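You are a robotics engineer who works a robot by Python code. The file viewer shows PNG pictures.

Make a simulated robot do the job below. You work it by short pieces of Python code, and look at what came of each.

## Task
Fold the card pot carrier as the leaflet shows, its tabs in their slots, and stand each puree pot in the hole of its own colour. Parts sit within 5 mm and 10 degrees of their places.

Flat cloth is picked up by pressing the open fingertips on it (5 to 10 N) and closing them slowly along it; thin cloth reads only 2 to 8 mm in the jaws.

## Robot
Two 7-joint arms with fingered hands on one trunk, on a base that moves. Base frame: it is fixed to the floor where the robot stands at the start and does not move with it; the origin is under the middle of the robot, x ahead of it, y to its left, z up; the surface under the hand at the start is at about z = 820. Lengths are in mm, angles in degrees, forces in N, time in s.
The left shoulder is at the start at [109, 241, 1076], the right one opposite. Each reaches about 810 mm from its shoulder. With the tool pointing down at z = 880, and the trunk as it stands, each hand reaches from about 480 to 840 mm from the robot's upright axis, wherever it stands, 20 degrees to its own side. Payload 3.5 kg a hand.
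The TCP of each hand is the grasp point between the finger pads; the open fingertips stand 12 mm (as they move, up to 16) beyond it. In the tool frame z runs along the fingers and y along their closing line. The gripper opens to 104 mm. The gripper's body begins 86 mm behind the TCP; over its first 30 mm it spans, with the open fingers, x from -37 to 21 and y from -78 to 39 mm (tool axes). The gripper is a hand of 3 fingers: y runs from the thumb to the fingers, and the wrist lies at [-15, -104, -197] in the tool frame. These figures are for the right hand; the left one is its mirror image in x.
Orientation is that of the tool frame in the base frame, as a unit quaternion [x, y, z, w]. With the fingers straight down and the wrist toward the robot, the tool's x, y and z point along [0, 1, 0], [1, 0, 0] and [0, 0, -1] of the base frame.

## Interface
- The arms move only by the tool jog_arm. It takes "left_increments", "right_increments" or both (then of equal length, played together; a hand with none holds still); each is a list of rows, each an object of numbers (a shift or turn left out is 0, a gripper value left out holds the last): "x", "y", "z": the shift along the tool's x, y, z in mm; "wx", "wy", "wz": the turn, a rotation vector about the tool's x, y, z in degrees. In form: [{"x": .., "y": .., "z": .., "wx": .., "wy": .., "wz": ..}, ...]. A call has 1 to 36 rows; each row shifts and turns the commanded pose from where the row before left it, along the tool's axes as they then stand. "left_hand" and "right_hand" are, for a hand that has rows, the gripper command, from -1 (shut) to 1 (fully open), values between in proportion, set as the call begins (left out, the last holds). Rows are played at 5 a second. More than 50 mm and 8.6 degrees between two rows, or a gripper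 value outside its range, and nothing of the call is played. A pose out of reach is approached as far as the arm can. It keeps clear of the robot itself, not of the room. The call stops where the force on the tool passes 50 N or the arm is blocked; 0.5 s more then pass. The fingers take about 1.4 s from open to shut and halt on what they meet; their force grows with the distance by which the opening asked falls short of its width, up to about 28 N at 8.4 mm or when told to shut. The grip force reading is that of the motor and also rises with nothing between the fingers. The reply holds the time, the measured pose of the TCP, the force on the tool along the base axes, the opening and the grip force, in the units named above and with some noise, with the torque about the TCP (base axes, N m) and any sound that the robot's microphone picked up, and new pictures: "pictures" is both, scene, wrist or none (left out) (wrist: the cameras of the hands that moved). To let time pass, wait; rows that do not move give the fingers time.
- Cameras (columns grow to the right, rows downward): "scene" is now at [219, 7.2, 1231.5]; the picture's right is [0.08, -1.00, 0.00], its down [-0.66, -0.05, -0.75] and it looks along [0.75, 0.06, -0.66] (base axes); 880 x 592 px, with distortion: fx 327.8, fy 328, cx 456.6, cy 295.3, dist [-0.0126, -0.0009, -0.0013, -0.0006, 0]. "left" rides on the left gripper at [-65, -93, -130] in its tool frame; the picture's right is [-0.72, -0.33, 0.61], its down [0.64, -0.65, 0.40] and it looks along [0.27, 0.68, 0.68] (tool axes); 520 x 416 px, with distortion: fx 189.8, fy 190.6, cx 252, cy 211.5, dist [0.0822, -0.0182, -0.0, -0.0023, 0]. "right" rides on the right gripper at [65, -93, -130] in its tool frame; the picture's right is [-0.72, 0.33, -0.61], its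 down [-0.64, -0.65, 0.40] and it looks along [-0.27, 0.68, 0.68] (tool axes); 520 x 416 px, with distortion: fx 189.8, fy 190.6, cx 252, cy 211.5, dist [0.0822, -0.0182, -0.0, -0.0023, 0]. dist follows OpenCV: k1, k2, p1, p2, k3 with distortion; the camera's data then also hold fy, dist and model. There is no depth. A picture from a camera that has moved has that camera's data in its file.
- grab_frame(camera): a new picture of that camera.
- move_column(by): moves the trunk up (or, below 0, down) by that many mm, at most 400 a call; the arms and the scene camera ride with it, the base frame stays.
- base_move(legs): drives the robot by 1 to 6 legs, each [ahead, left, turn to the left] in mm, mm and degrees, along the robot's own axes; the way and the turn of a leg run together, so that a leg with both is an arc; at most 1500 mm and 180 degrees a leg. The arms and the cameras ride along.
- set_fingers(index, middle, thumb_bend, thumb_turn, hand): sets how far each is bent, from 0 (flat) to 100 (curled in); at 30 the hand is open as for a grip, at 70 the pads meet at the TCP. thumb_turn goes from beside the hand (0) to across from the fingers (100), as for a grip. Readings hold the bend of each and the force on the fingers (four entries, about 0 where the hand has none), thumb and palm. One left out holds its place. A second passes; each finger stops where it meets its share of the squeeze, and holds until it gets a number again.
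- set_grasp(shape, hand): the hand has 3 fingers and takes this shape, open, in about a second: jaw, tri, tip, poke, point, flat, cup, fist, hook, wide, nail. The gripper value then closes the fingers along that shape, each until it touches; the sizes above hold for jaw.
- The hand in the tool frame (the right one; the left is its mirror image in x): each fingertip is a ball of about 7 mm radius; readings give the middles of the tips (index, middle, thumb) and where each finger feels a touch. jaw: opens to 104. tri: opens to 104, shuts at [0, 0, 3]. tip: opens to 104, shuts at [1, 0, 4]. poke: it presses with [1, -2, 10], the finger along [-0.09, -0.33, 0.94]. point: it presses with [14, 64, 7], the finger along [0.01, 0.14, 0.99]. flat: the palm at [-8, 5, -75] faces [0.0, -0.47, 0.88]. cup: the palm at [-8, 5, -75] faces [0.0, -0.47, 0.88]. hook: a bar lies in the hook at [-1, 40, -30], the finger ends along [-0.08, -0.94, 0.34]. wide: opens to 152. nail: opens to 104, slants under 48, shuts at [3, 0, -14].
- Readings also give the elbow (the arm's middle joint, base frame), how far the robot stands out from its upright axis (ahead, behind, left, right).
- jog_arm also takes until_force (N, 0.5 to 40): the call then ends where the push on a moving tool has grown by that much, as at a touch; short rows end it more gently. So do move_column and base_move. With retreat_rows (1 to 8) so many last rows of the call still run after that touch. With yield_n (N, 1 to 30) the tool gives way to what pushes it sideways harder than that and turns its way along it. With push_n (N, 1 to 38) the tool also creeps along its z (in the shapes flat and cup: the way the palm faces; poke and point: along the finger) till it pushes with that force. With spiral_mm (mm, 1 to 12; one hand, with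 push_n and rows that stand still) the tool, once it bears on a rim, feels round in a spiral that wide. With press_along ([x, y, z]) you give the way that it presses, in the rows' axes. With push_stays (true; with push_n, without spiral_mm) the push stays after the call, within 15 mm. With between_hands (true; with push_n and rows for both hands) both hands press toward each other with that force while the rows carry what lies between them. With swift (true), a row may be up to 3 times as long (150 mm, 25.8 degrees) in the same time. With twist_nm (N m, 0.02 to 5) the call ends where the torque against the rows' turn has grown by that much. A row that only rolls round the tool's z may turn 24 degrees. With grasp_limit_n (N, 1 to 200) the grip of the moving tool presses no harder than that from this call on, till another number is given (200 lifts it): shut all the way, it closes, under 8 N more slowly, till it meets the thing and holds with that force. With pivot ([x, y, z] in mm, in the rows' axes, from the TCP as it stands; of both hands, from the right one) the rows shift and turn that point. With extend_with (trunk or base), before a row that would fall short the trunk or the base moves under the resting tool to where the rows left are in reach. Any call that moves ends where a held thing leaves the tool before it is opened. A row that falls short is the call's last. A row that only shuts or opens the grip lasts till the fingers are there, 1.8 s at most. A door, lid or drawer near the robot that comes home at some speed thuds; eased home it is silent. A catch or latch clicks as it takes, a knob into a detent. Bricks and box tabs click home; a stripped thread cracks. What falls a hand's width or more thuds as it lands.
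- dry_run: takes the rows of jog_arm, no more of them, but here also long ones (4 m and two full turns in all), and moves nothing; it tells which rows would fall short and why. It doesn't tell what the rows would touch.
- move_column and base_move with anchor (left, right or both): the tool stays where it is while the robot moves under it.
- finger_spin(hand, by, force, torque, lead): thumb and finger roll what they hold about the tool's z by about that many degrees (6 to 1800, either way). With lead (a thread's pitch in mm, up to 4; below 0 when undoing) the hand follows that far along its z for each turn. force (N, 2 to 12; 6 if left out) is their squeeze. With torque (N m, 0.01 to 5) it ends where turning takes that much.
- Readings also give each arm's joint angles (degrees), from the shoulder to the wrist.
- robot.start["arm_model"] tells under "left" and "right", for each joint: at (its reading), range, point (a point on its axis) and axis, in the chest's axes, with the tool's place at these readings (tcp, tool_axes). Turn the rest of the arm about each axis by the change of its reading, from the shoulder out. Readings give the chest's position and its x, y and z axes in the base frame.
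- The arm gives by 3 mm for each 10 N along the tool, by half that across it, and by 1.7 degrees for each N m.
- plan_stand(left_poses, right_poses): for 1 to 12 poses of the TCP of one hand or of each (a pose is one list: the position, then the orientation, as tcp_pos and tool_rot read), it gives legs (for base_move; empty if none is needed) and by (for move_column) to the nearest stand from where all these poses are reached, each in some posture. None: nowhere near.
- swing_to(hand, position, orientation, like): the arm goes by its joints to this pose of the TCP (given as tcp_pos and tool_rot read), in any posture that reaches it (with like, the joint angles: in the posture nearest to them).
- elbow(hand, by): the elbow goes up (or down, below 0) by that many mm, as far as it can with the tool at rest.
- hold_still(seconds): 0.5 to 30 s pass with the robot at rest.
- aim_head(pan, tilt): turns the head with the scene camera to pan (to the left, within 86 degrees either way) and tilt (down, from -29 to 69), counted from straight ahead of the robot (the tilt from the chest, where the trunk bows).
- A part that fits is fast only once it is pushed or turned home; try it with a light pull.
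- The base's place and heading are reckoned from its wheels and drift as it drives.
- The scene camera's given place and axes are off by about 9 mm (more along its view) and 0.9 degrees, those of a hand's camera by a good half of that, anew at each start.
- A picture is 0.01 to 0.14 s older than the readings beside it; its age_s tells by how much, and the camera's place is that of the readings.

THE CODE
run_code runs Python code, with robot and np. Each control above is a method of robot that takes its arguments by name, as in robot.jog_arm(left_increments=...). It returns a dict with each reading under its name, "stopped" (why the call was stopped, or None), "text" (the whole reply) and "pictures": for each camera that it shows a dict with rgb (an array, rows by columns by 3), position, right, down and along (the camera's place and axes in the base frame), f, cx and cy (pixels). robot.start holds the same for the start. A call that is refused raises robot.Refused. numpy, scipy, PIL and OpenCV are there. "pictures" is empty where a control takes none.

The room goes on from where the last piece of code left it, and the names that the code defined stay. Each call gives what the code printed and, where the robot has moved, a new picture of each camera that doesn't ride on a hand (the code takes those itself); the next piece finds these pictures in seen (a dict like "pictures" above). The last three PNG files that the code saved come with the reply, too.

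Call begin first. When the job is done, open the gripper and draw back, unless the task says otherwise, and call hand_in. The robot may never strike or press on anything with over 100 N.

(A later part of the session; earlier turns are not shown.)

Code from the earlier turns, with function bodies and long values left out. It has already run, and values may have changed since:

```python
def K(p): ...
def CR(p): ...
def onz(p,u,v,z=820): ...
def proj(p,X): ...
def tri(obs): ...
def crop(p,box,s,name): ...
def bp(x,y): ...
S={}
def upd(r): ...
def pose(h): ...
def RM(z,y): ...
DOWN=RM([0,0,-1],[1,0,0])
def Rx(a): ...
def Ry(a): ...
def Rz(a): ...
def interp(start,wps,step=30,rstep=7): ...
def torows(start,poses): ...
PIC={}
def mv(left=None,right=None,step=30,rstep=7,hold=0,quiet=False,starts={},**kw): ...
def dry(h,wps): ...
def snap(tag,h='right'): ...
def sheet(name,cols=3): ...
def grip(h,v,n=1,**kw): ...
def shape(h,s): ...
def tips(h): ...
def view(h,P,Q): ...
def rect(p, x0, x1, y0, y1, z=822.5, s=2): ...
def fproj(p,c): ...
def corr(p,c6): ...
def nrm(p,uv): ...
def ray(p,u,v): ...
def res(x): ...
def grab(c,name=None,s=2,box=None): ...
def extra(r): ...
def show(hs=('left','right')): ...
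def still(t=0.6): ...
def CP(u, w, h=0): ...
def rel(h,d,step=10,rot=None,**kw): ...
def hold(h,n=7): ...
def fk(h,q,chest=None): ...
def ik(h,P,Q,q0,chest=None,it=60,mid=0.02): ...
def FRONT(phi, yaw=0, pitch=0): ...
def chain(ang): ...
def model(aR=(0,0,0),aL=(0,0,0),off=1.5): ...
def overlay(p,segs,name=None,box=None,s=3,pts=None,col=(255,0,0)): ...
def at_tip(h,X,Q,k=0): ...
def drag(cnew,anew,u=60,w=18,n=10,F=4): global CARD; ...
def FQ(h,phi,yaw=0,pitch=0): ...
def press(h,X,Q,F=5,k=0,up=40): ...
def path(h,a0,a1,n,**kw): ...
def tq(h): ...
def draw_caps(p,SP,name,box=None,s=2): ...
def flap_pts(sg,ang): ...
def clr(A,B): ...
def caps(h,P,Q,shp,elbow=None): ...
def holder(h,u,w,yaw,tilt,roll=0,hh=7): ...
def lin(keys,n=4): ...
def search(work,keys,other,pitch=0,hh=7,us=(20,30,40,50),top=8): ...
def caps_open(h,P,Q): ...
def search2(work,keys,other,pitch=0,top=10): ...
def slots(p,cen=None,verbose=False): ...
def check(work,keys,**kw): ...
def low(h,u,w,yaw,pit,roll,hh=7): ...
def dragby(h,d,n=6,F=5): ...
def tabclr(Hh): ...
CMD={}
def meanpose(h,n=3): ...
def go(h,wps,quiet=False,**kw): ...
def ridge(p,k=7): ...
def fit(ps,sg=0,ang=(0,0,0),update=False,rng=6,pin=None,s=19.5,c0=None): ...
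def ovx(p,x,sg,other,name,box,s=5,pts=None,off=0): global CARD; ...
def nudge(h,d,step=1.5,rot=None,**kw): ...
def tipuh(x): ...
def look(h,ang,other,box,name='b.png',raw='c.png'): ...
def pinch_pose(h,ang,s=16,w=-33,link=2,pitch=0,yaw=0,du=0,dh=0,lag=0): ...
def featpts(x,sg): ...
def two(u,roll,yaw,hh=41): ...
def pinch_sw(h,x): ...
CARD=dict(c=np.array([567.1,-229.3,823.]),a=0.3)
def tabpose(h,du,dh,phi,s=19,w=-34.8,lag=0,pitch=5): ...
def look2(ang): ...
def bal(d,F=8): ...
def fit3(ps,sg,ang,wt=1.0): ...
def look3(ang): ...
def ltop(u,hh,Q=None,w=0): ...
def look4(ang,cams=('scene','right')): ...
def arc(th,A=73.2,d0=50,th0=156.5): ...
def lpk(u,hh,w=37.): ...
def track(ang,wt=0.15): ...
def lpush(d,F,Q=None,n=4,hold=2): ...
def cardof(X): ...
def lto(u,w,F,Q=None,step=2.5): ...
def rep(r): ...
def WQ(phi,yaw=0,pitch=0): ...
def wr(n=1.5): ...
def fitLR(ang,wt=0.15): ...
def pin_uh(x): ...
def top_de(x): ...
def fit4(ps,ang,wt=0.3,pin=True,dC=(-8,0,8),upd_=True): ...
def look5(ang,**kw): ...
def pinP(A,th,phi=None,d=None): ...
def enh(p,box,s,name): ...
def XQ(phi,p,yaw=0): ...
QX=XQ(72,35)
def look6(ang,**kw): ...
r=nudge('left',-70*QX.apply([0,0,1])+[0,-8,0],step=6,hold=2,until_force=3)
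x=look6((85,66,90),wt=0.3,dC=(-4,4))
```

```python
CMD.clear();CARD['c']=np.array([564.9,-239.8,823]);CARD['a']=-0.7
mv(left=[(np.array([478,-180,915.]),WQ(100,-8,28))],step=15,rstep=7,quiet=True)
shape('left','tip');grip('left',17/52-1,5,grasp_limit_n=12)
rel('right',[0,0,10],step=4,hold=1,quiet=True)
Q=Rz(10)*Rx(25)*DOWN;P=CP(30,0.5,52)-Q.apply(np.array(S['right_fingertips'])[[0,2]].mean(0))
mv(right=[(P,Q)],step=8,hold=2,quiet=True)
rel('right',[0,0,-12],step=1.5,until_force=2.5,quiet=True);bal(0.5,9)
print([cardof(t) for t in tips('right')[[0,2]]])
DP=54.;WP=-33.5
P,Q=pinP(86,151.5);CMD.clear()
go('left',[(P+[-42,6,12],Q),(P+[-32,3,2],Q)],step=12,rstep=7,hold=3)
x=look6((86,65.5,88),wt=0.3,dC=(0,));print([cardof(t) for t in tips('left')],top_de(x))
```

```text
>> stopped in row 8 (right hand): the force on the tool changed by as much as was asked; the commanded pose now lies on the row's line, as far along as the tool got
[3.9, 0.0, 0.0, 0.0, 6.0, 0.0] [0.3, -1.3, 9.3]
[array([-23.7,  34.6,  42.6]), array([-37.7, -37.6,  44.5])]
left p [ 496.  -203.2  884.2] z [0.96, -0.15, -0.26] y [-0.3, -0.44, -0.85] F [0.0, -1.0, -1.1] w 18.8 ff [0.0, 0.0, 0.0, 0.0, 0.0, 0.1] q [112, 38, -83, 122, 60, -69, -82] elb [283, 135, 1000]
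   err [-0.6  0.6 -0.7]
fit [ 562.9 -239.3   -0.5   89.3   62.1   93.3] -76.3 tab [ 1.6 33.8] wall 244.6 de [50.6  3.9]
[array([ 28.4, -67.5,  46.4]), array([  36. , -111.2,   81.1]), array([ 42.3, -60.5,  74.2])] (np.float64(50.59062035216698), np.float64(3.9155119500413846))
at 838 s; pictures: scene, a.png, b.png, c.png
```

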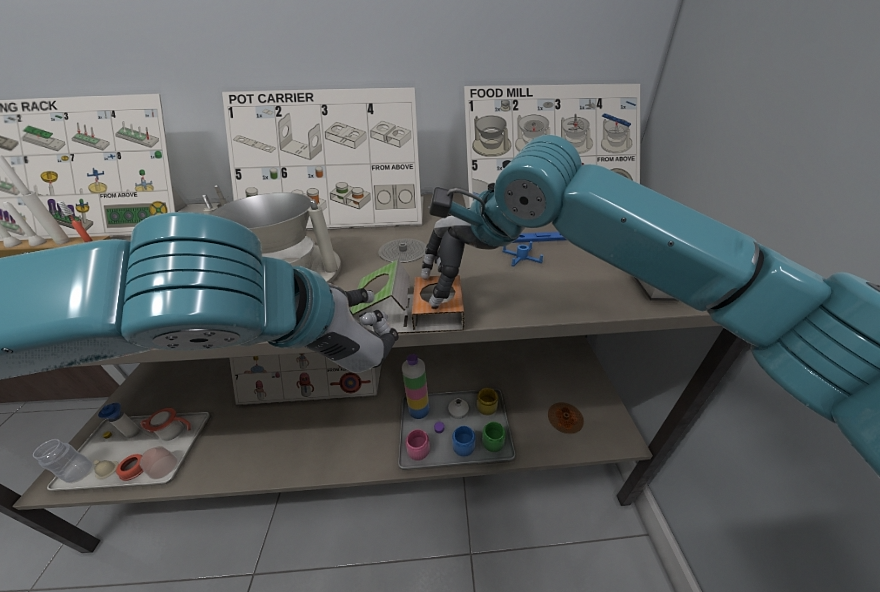

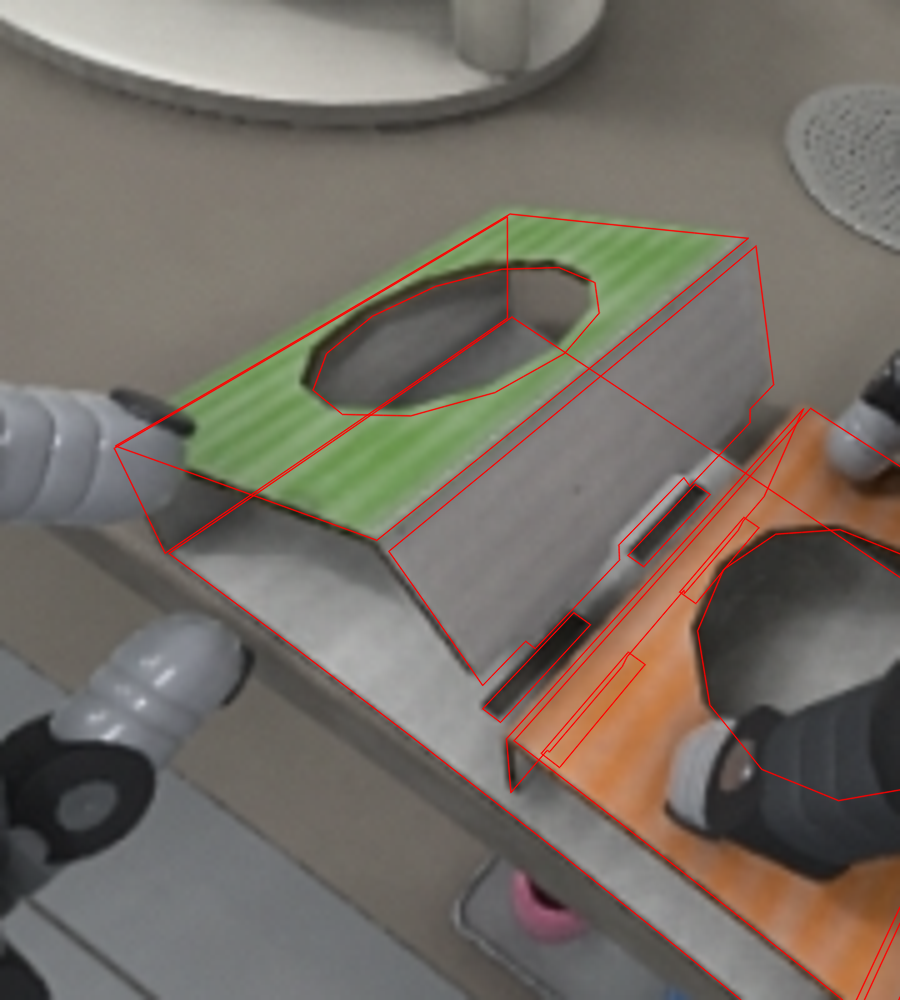

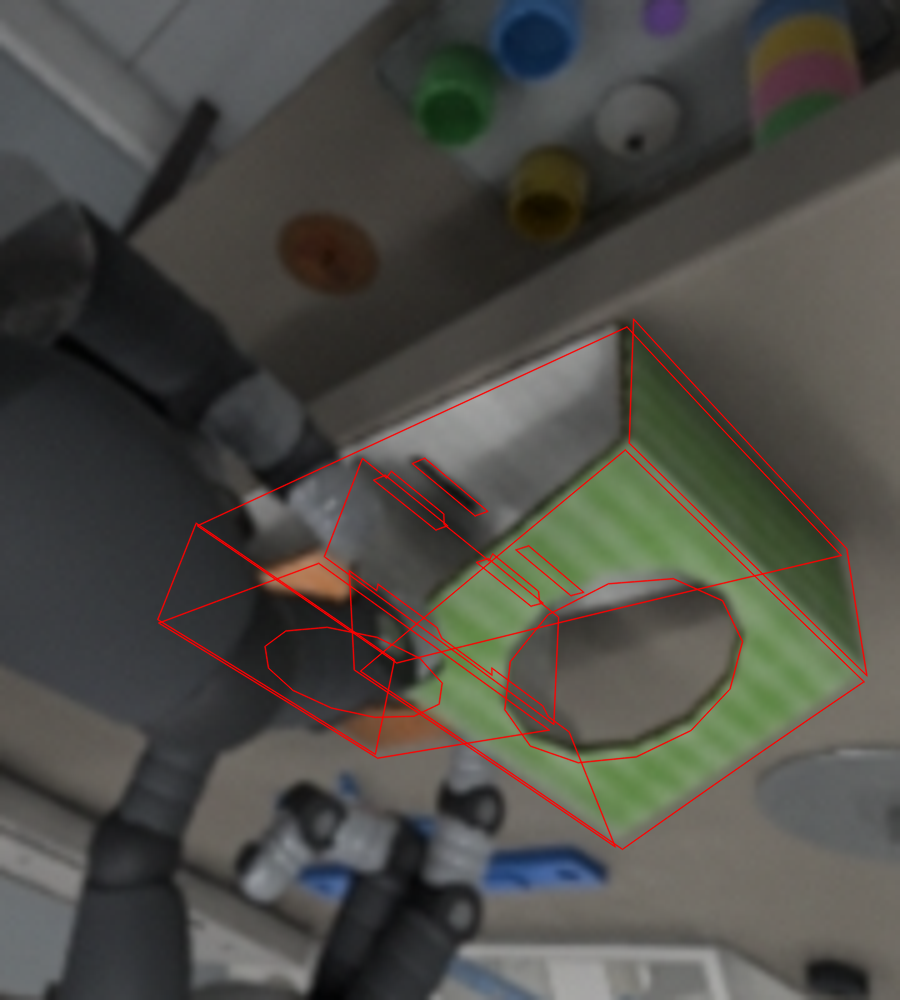

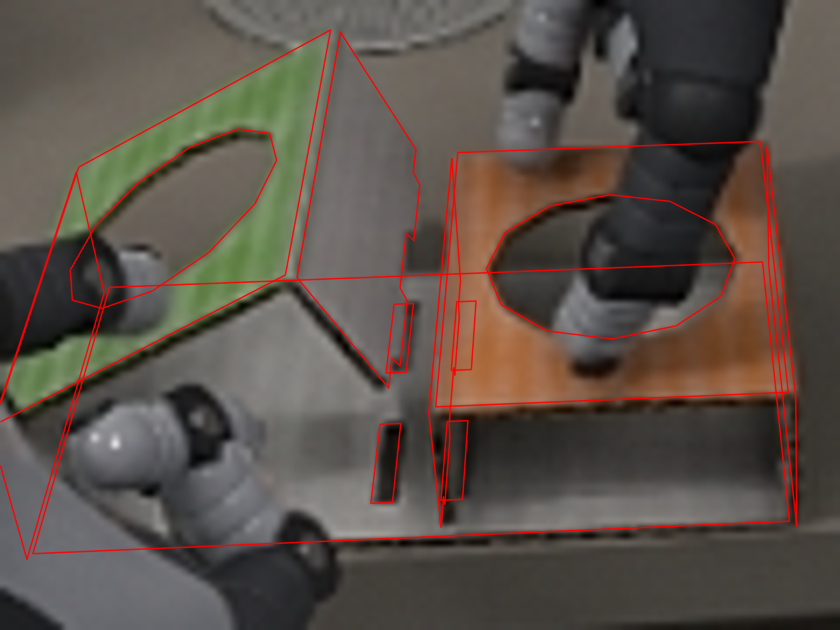

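```python
r=nudge('left',[8,-2.5,-1.5],step=4,hold=1,quiet=True)
r=nudge('left',[23.5,-0.5,0],step=2.5,hold=2,until_force=3);print([cardof(t) for t in tips('left')])
if not r['stopped']:
    r=nudge('left',[0,0,0.01],hold=6,left_hand=-1.,grasp_limit_n=12);print(r.get('left_mean force'))
    CARD['c']=np.array([564.5,-239.8,823]);CARD['a']=-0.6
    x=look5((87,64.5,91),wt=0.2,dC=(0,));DP=top_de(x)[0];WP=cardof(tips('left')[[0,2]].mean(0))[1]
    off=CMD['left'][0]-pinP(x[3],x[3]+x[4],phi=151.5)[0];print(DP,WP,off)
    for A,th in ((88,160),(89,168),(89.5,173)):
        P,Q=pinP(A,th);r=go('left',[(P+off*[1,1,0.5],Q)],step=2.5,rstep=3,hold=3,quiet=True);print(A,th,pose('left')[0],r.get('left_mean force'))
    x=look5((89.5,83.5,91),wt=0.2,dC=(-3,3))
```

```text
left p [ 527.4 -206.2  884.1] z [0.96, -0.15, -0.26] y [-0.3, -0.44, -0.85] F [0.3, 0.1, 0.5] w 18.8 ff [0.0, 0.0, 0.1, 0.0, 0.1, 0.0] q [113, 35, -84, 114, 61, -65, -87] elb [293, 120, 1000]
   err [-0.7  0.6  0.7]
[array([ 25.6, -36.1,  46.3]), array([ 33.2, -79.7,  81. ]), array([ 39.5, -29.1,  74.1])]
left p [ 527.7 -207.4  882.6] z [0.95, -0.15, -0.26] y [-0.3, -0.44, -0.85] F [0.9, -0.5, 0.5] w 0.9 ff [9.9, 0.0, 0.1, 0.0, 9.3, 0.0] q [113, 35, -84, 114, 61, -65, -87] elb [291, 123, 1000]
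   err [-0.4 -0.6 -0.8]
[0.71, -0.45, 0.03]
fit [ 562.4 -239.5   -1.    86.5   63.7   91.4] -76.3 tab [ 2.2 35.8] wall 241.6 de [53.4  0.5]
53.377090898135165 -32.10615861171133 [0.4 0.9 0.5]
88 160 [ 528.2 -210.4  875.4] [1.35, -0.17, 0.15]
89 168 [ 528.3 -213.1  865.8] [0.54, -0.37, 0.06]
89.5 173 [ 527.4 -214.9  861.3] [1.46, 1.06, 0.49]
fit [ 561.8 -238.9   -0.7   88.3   85.8   93.3] -68.8 tab [7.7 4.2] wall 267.4 de [52.4  1.1]
at 850 s; pictures: scene, a.png, b.png, c.png
```

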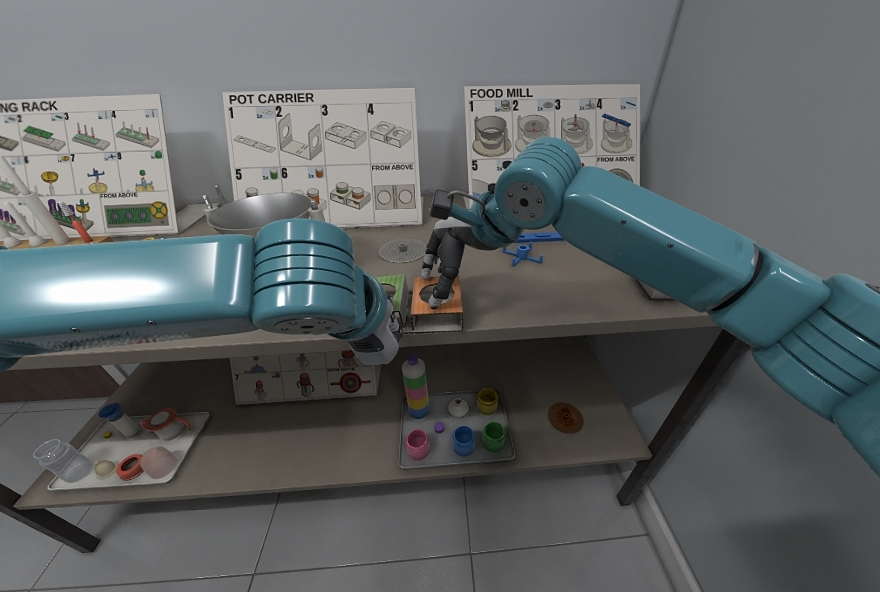

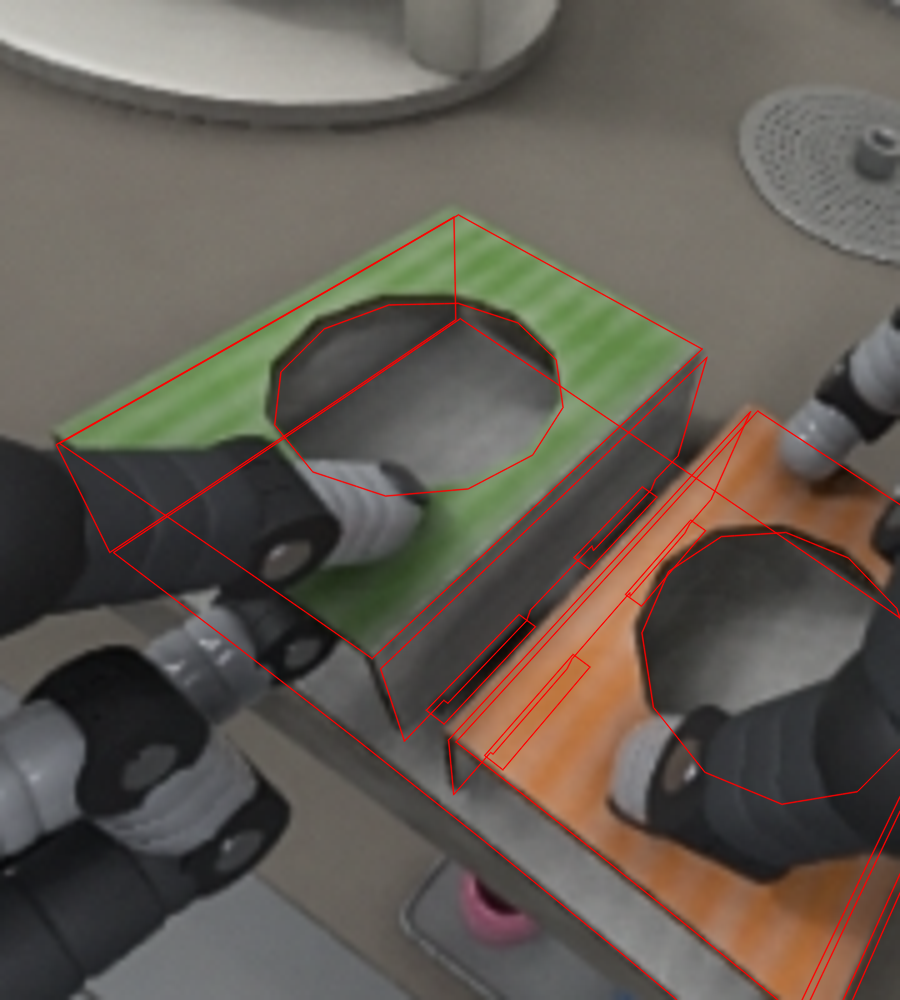

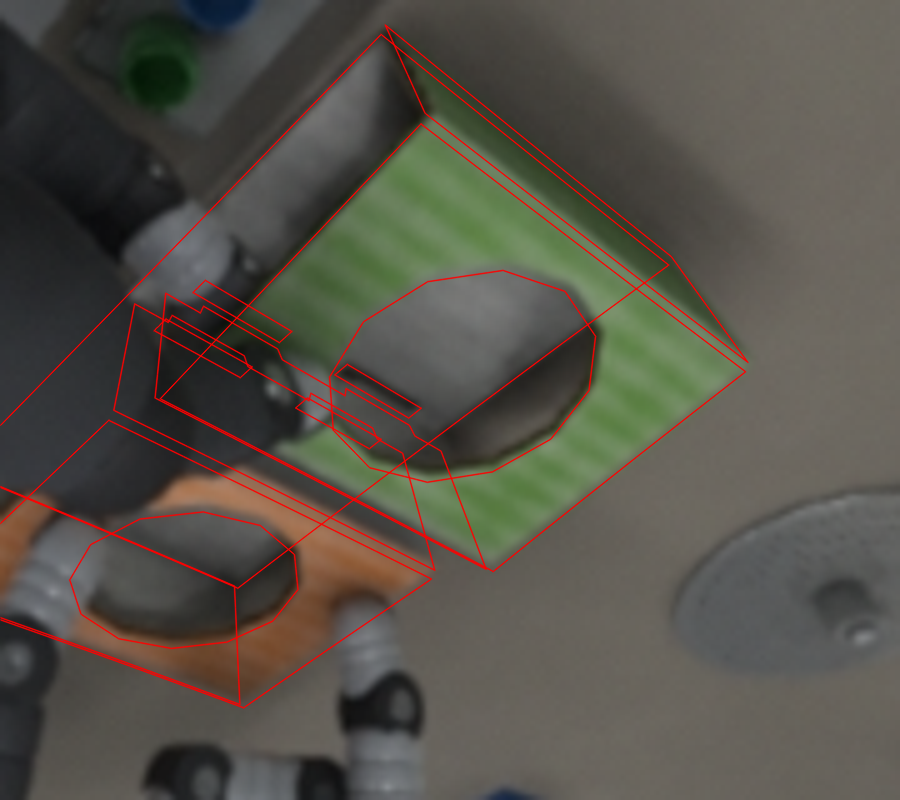

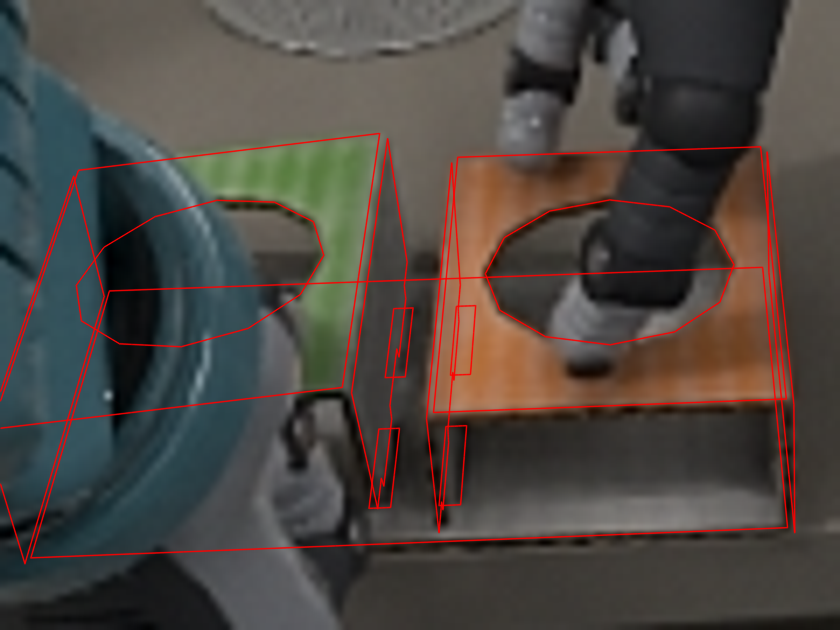

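```python
r=nudge('left',[0.5,-1.8,-1.5],rot=Rx(3),step=1.,hold=3,quiet=True);print(pose('left')[0],r.get('left_mean force'))
x=look5(x[3:]+[3,-1,0],wt=0.2,dC=(-3,3))
for i in range(4):
    r=nudge('left',[0,0,-1.],step=1.,hold=3,quiet=True);F=r.get('left_mean force');print(pose('left')[0],F)
    if 'click' in r['text'] or F[2]>2.5: break
x=look5(x[3:]+[0,2,0],wt=0.2,dC=(-3,3))
enh(PIC['scene'],(385,268,435,340),14,'b.png');enh(PIC['right'],(165,190,265,300),9,'c.png')
```

```text
[ 527.1 -218.5  860. ] [0.82, 1.47, 0.19]
fit [ 561.3 -238.5   -0.1   93.    82.5   92.2] -61.1 tab [4.9 2.4] wall 267.7 de [52.3  1.1]
[ 527.3 -218.5  859.6] [-0.15, 1.3, 0.28]
[ 527.8 -217.2  859.9] [-0.04, 1.86, -0.16]
[ 527.9 -217.1  859.5] [0.01, 0.43, 0.27]
>> heard: click, click
[ 528.8 -217.9  856.8] [-0.85, -0.78, 0.62]
fit [ 561.7 -238.3   -0.4   94.    85.2   93.2] -62.8 tab [ 7.  -2.1] wall 272.4 de [53.1  0.7]
at 855 s; pictures: scene, a.png, b.png, c.png
```

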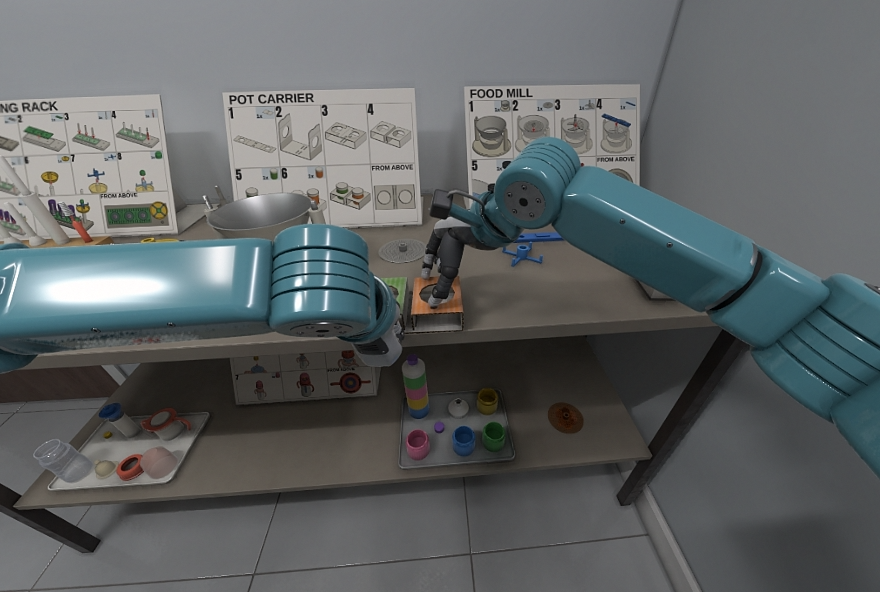

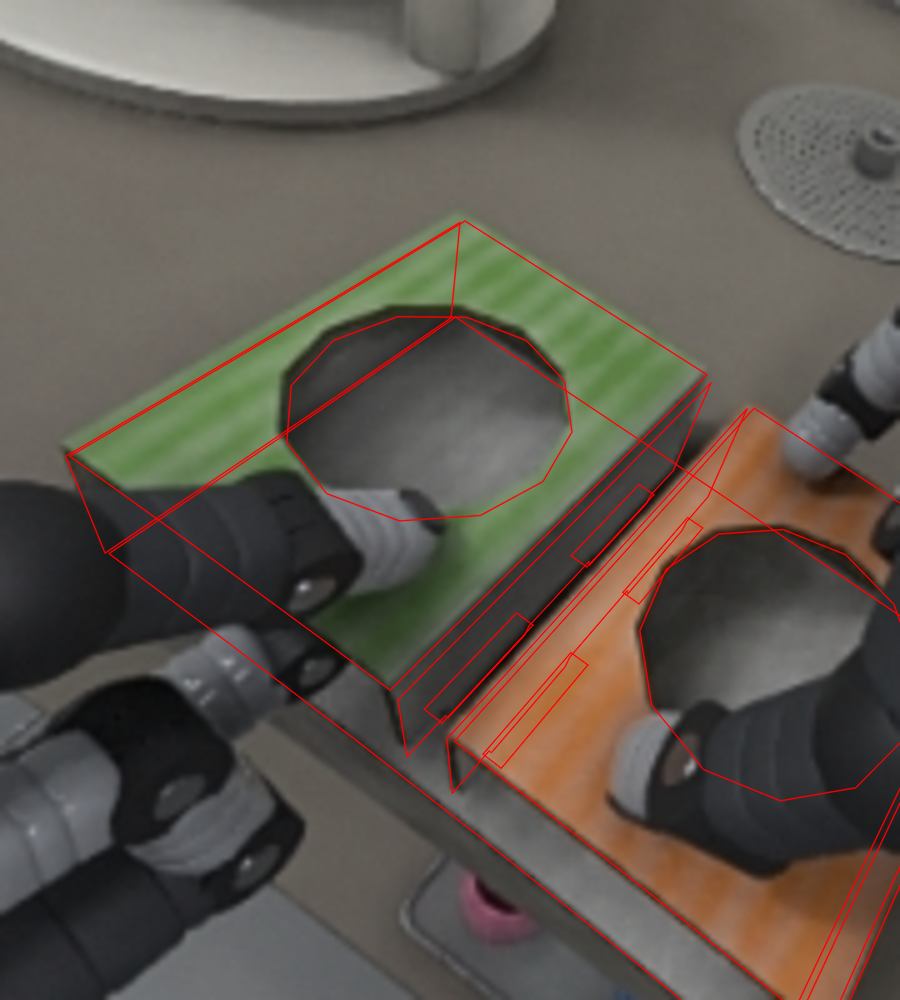

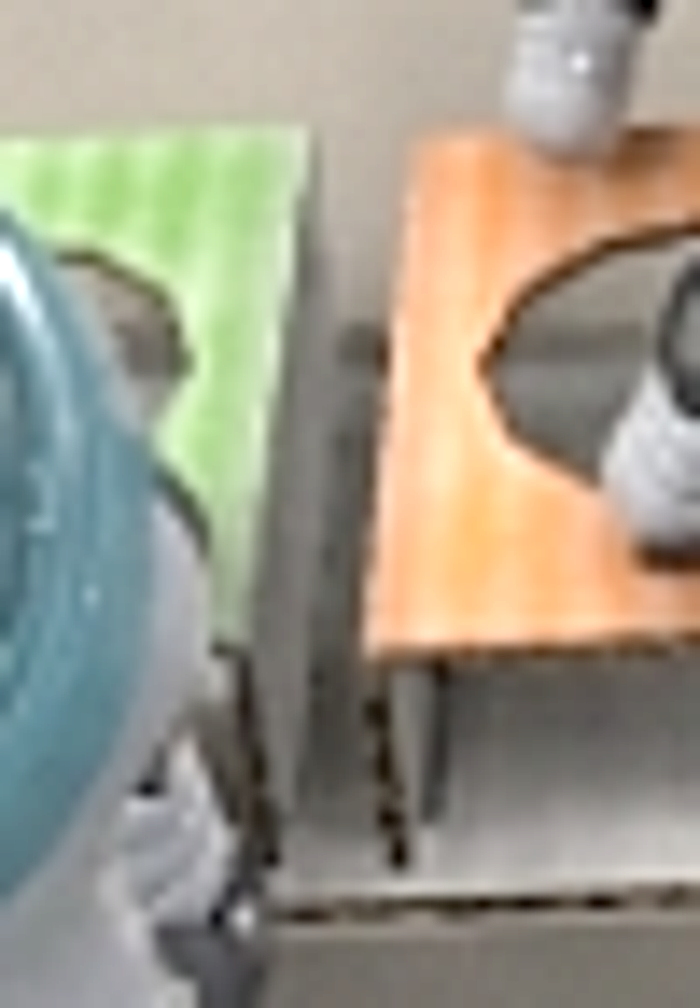

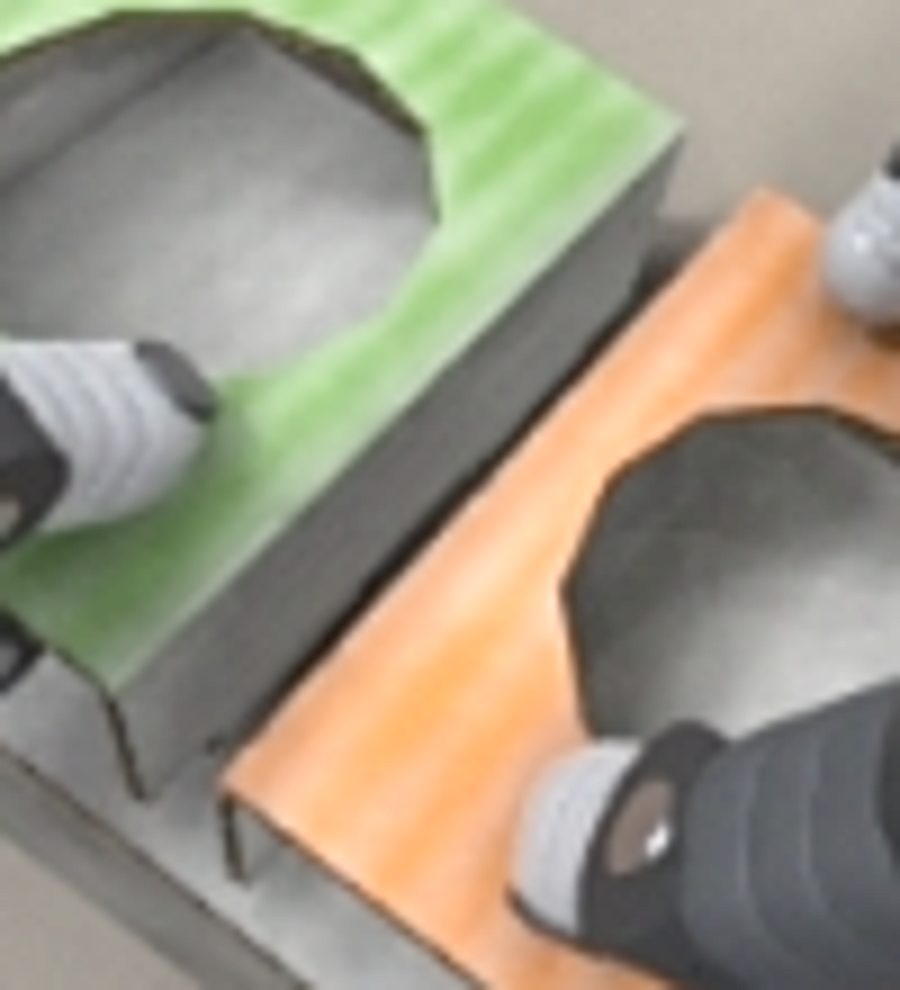

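```python
still(1.0)
print(tips('left'))
for i in range(5):
    r=nudge('left',[0,0,-1],hold=3,quiet=True)
    f=np.array(r.get('left_mean force'))
    print(i,pose('left')[0],f,S['left_finger forces'],S['right_force'])
    if f[2]>4.0: break
print(tips('left'))
x=look5(x[3:])
print(x)
```

```text
meanF L [-0.41, 0.57, 0.21] R [-0.63, -1.73, 8.77] touch [[-1.2, 1.7, 2.6], None, [-1.8, -2.8, 3.4]] [[-5.0, 38.6, 10.9], None, [-4.0, -40.0, 10.2]]
[[ 531.8 -215.8  850.6]
 [ 472.  -218.5  874.9]
 [ 533.1 -216.1  862.9]]
0 [ 528.3 -217.2  856.3] [0.7 0.5 2.1] [8.7, 0.0, 0.0, 0.1, 11.5, 0.1] [-0.5, -2.8, 8.4]
1 [ 527.9 -217.9  855.3] [0.  0.5 3. ] [8.5, 0.0, 0.1, 0.0, 11.0, 0.1] [-1.0, -1.1, 9.4]
2 [ 527.3 -217.7  854.3] [-0.6  0.1  3.5] [8.1, 0.0, 0.1, 0.0, 11.9, 0.0] [-0.9, -2.0, 7.9]
3 [ 527.3 -217.5  853.9] [-0.8 -0.4  5.2] [7.7, 0.0, 0.1, 0.0, 13.3, 0.0] [0.3, -0.4, 8.2]
[[ 529.1 -216.5  850. ]
 [ 470.2 -218.5  871.9]
 [ 531.2 -217.6  861.2]]
fit [ 562.7 -239.3   -0.4   95.1   86.    94.4] -58.6 tab [ 8.3 -4.3] wall 275.5 de [52.4  1.2]
[ 562.7 -239.3   -0.4   95.1   86.    94.4]
at 860 s; pictures: scene, a.png, b.png, c.png
```

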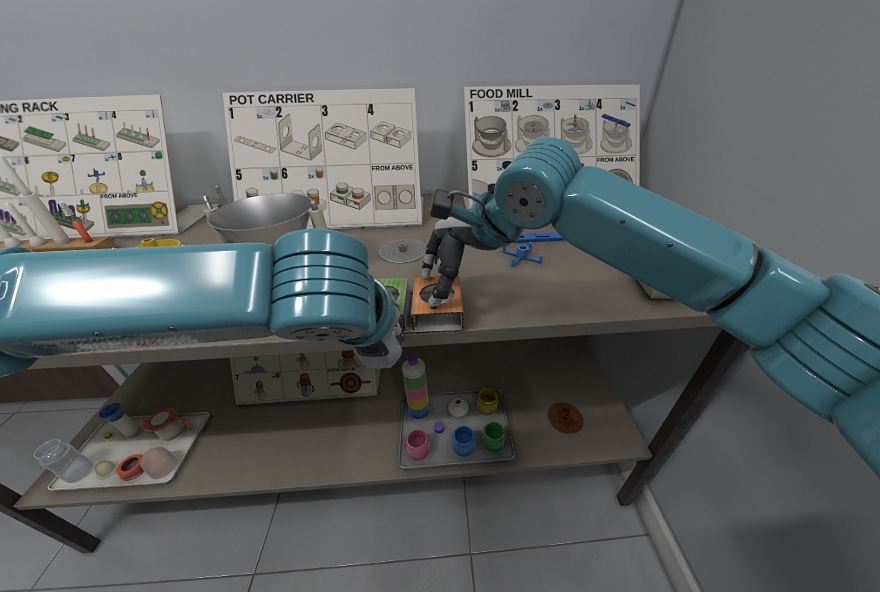

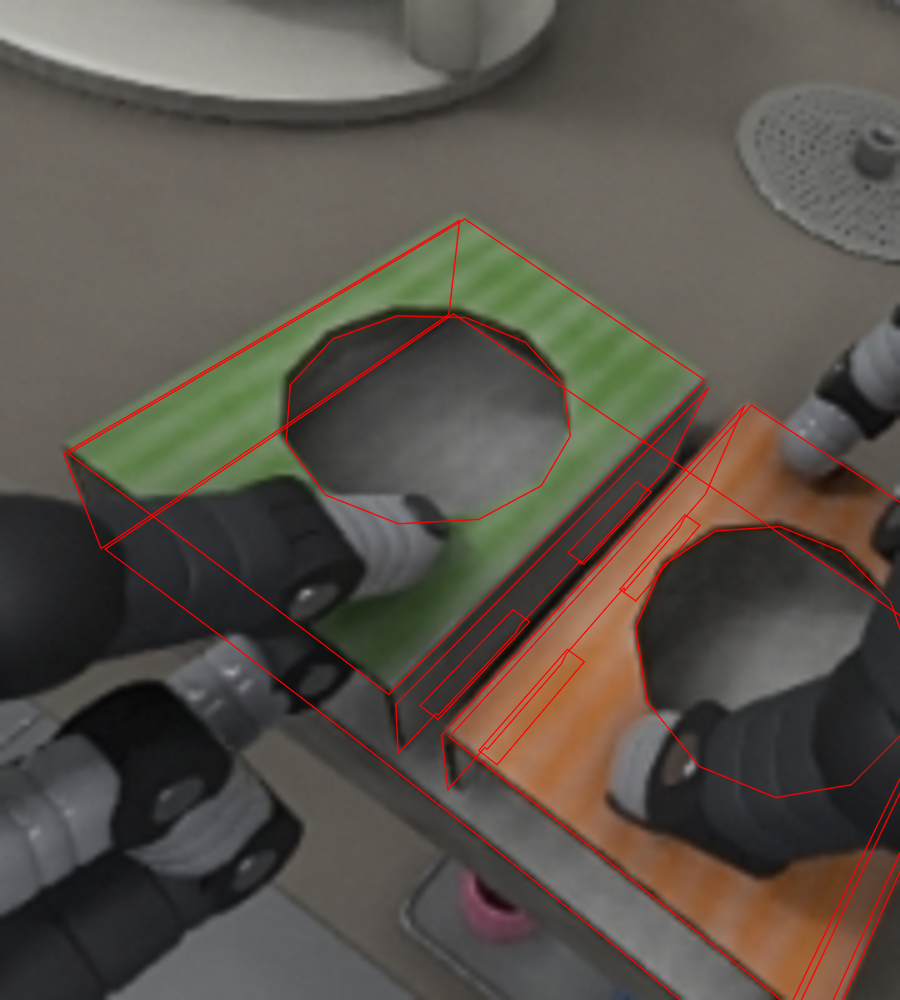

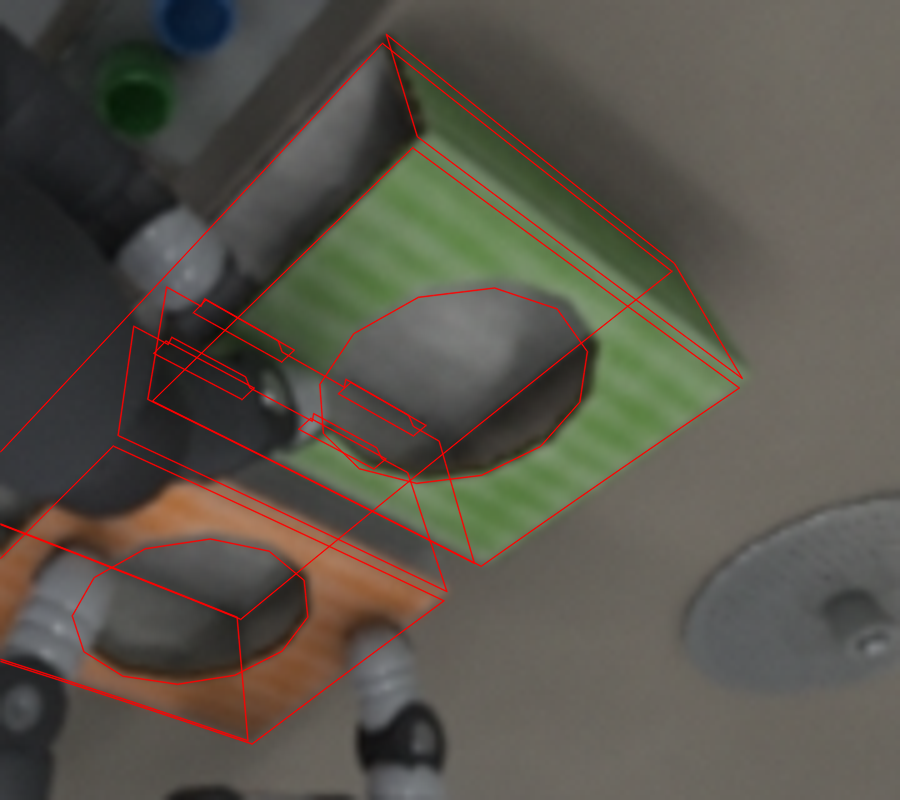

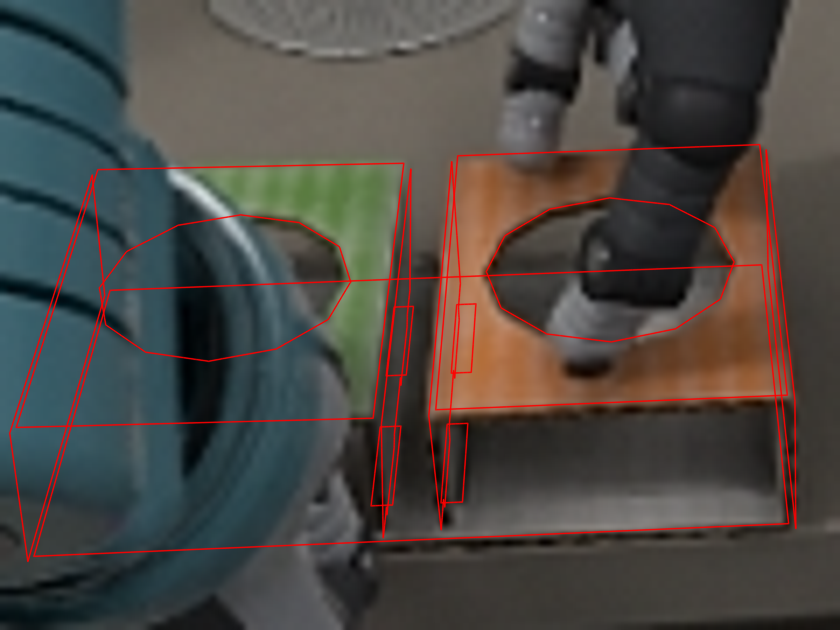

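```python
still(3.0)
r=nudge('left',[0,0,-1],hold=3,quiet=True);print(r.get('left_mean force'),pose('left')[0])
still(2.0)
r=nudge('left',[0,0,3.0],hold=3,quiet=True);print(r.get('left_mean force'),pose('left')[0])
print(tips('left'))
r=grip('left',17/52-1,n=4); show('left'); print(tips('left')); still(1.0)
x=look6(x[3:])
```

```text
meanF L [-0.92, -0.55, 5.32] R [0.97, -0.93, 8.88] touch [[-2.3, -0.4, 2.1], None, [-0.3, -2.4, 2.6]] [[-5.7, 39.8, 11.3], None, [-3.6, -40.0, 11.5]]
[-0.76, -1.79, 7.07] [ 528.3 -218.2  854.3]
meanF L [-0.74, -1.54, 7.24] R [0.5, -0.34, 9.75] touch [[-2.3, -0.3, 3.1], None, [-1.4, -3.6, 2.8]] [[-6.0, 39.0, 10.1], None, [-5.1, -40.1, 10.3]]
[-0.07, -0.64, 3.02] [ 527.  -218.1  853.7]
[[ 530.7 -217.2  849.5]
 [ 469.8 -219.   871.4]
 [ 530.9 -216.5  861.5]]
left p [ 529.  -217.4  853.4] z [0.95, -0.14, -0.26] y [-0.27, -0.03, -0.96] F [-0.5, -0.6, -0.8] w 18.3 ff [0.0, 0.0, 0.0, 0.0, 0.1, 0.0] q [116, 26, -93, 110, 58, -77, -96] elb [312, 73, 1015]
[[ 528.  -218.4  837.5]
 [ 484.6 -219.1  870.2]
 [ 535.9 -218.1  869. ]]
meanF L [-0.02, 0.06, -0.16] R [-0.57, -1.19, 9.35] touch None [[-4.8, 38.5, 9.8], None, [-4.2, -39.3, 11.8]]
fit [ 562.9 -238.3   -1.2   94.9   85.4   94.2] -62.6 tab [ 7.8 -3.5] wall 274.5 de [55.1 -2.1]
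at 871 s; pictures: scene, a.png, b.png, c.png
```

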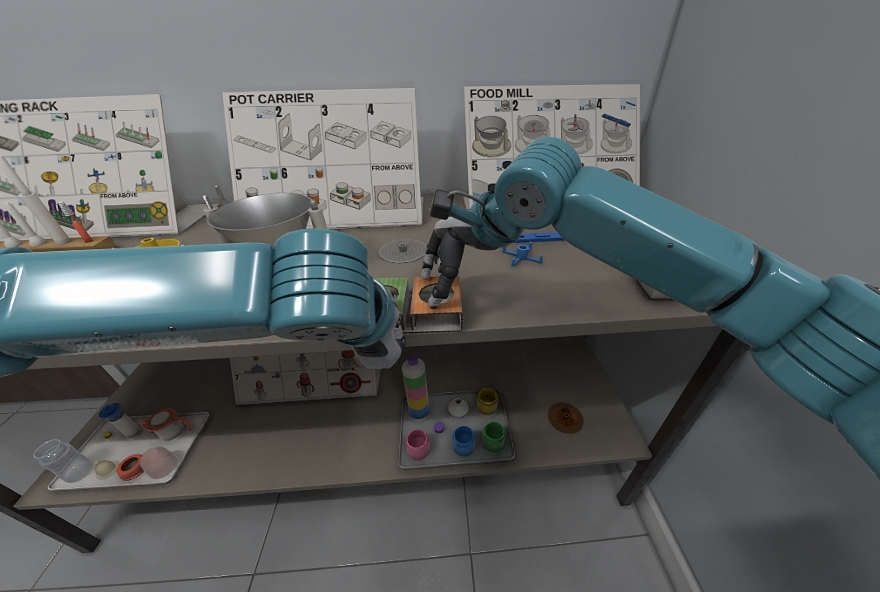

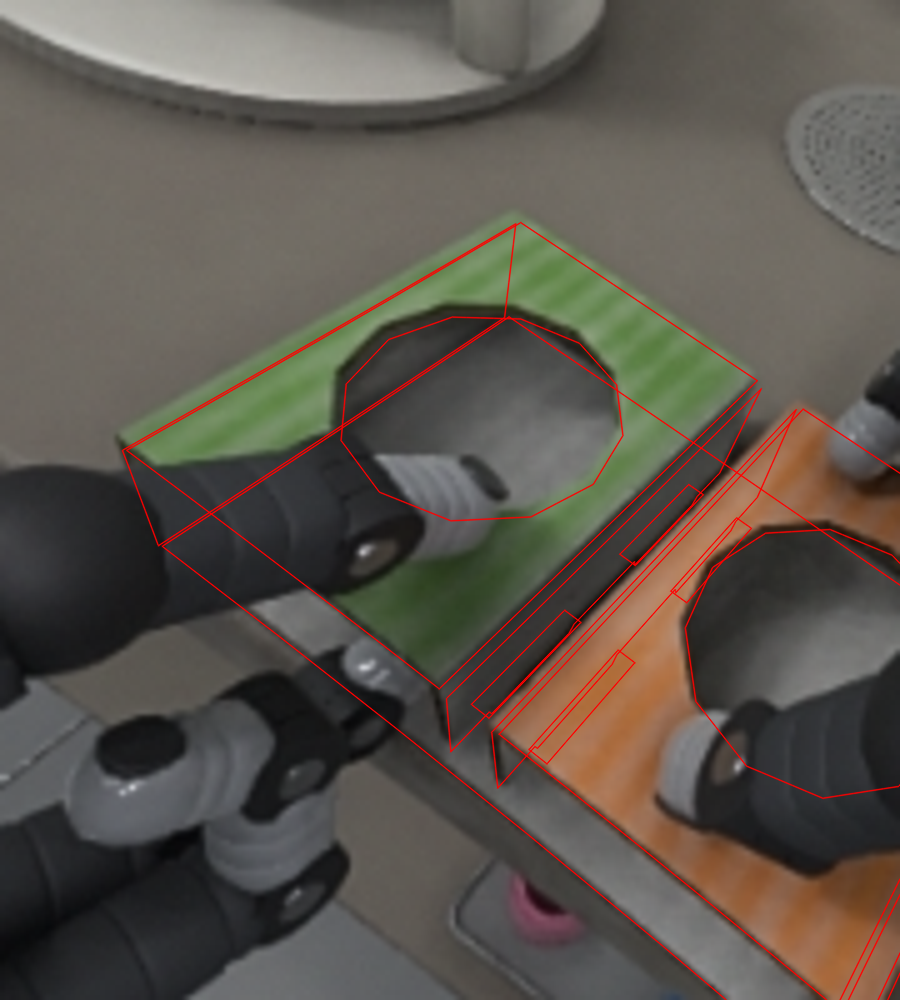

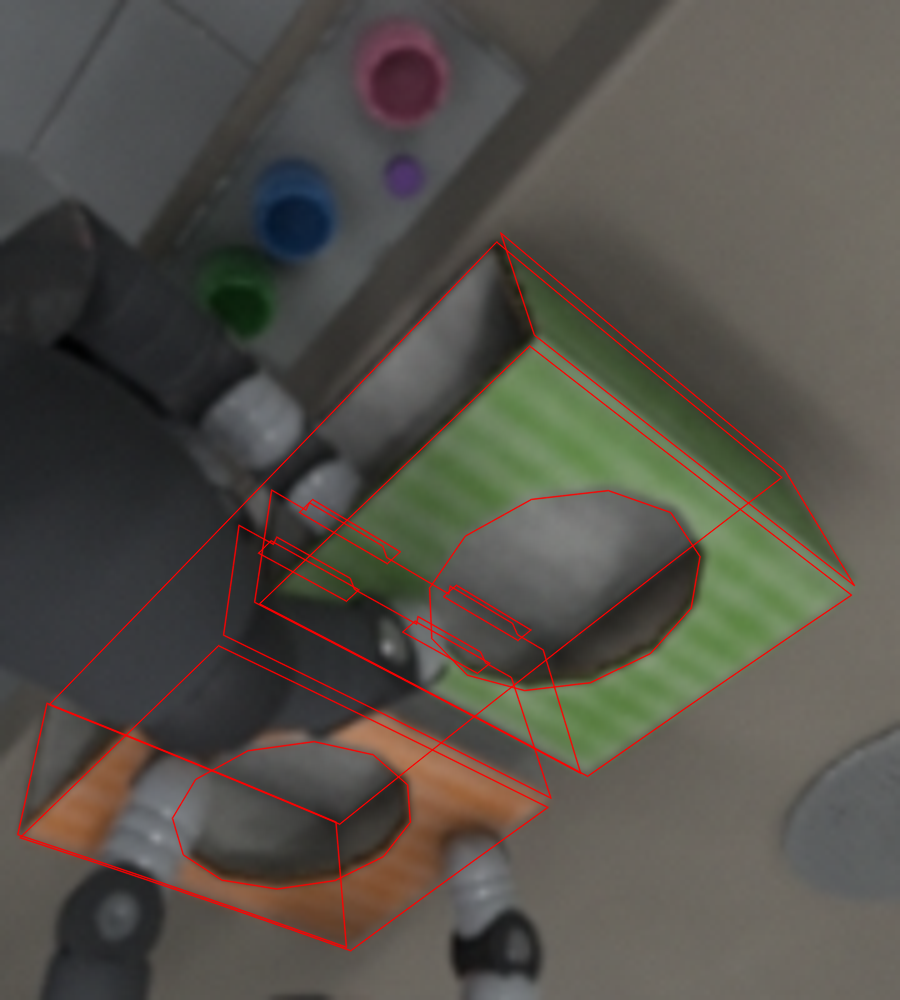

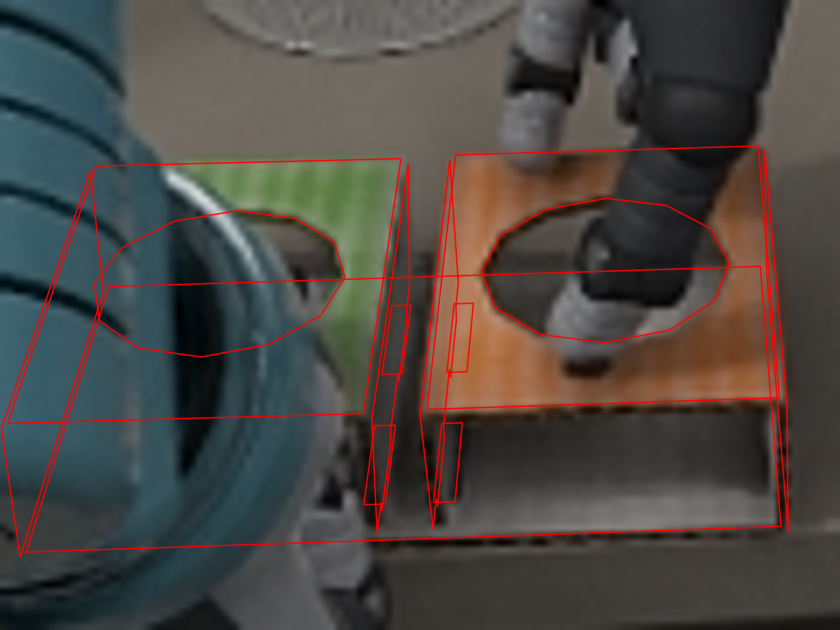

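```python
still(20.0)
show('left')
x=look6(x[3:])
```

```text
meanF L [-0.02, -0.04, -0.09] R [0.51, -1.23, 8.89] touch None [[-4.6, 38.2, 10.8], None, [-4.6, -40.6, 11.2]]
left p [ 529.1 -217.4  853.1] z [0.95, -0.14, -0.26] y [-0.27, -0.03, -0.96] F [0.6, 0.0, -0.3] w 18.3 ff [0.0, 0.0, 0.1, 0.0, 0.1, 0.0] q [116, 26, -93, 110, 58, -77, -96] elb [311, 73, 1013]
fit [ 562.7 -238.    -1.2   94.5   85.7   93.7] -63.3 tab [ 7.6 -3.3] wall 273.9 de [55.6 -2.3]
at 891 s; pictures: scene, a.png, b.png, c.png
```

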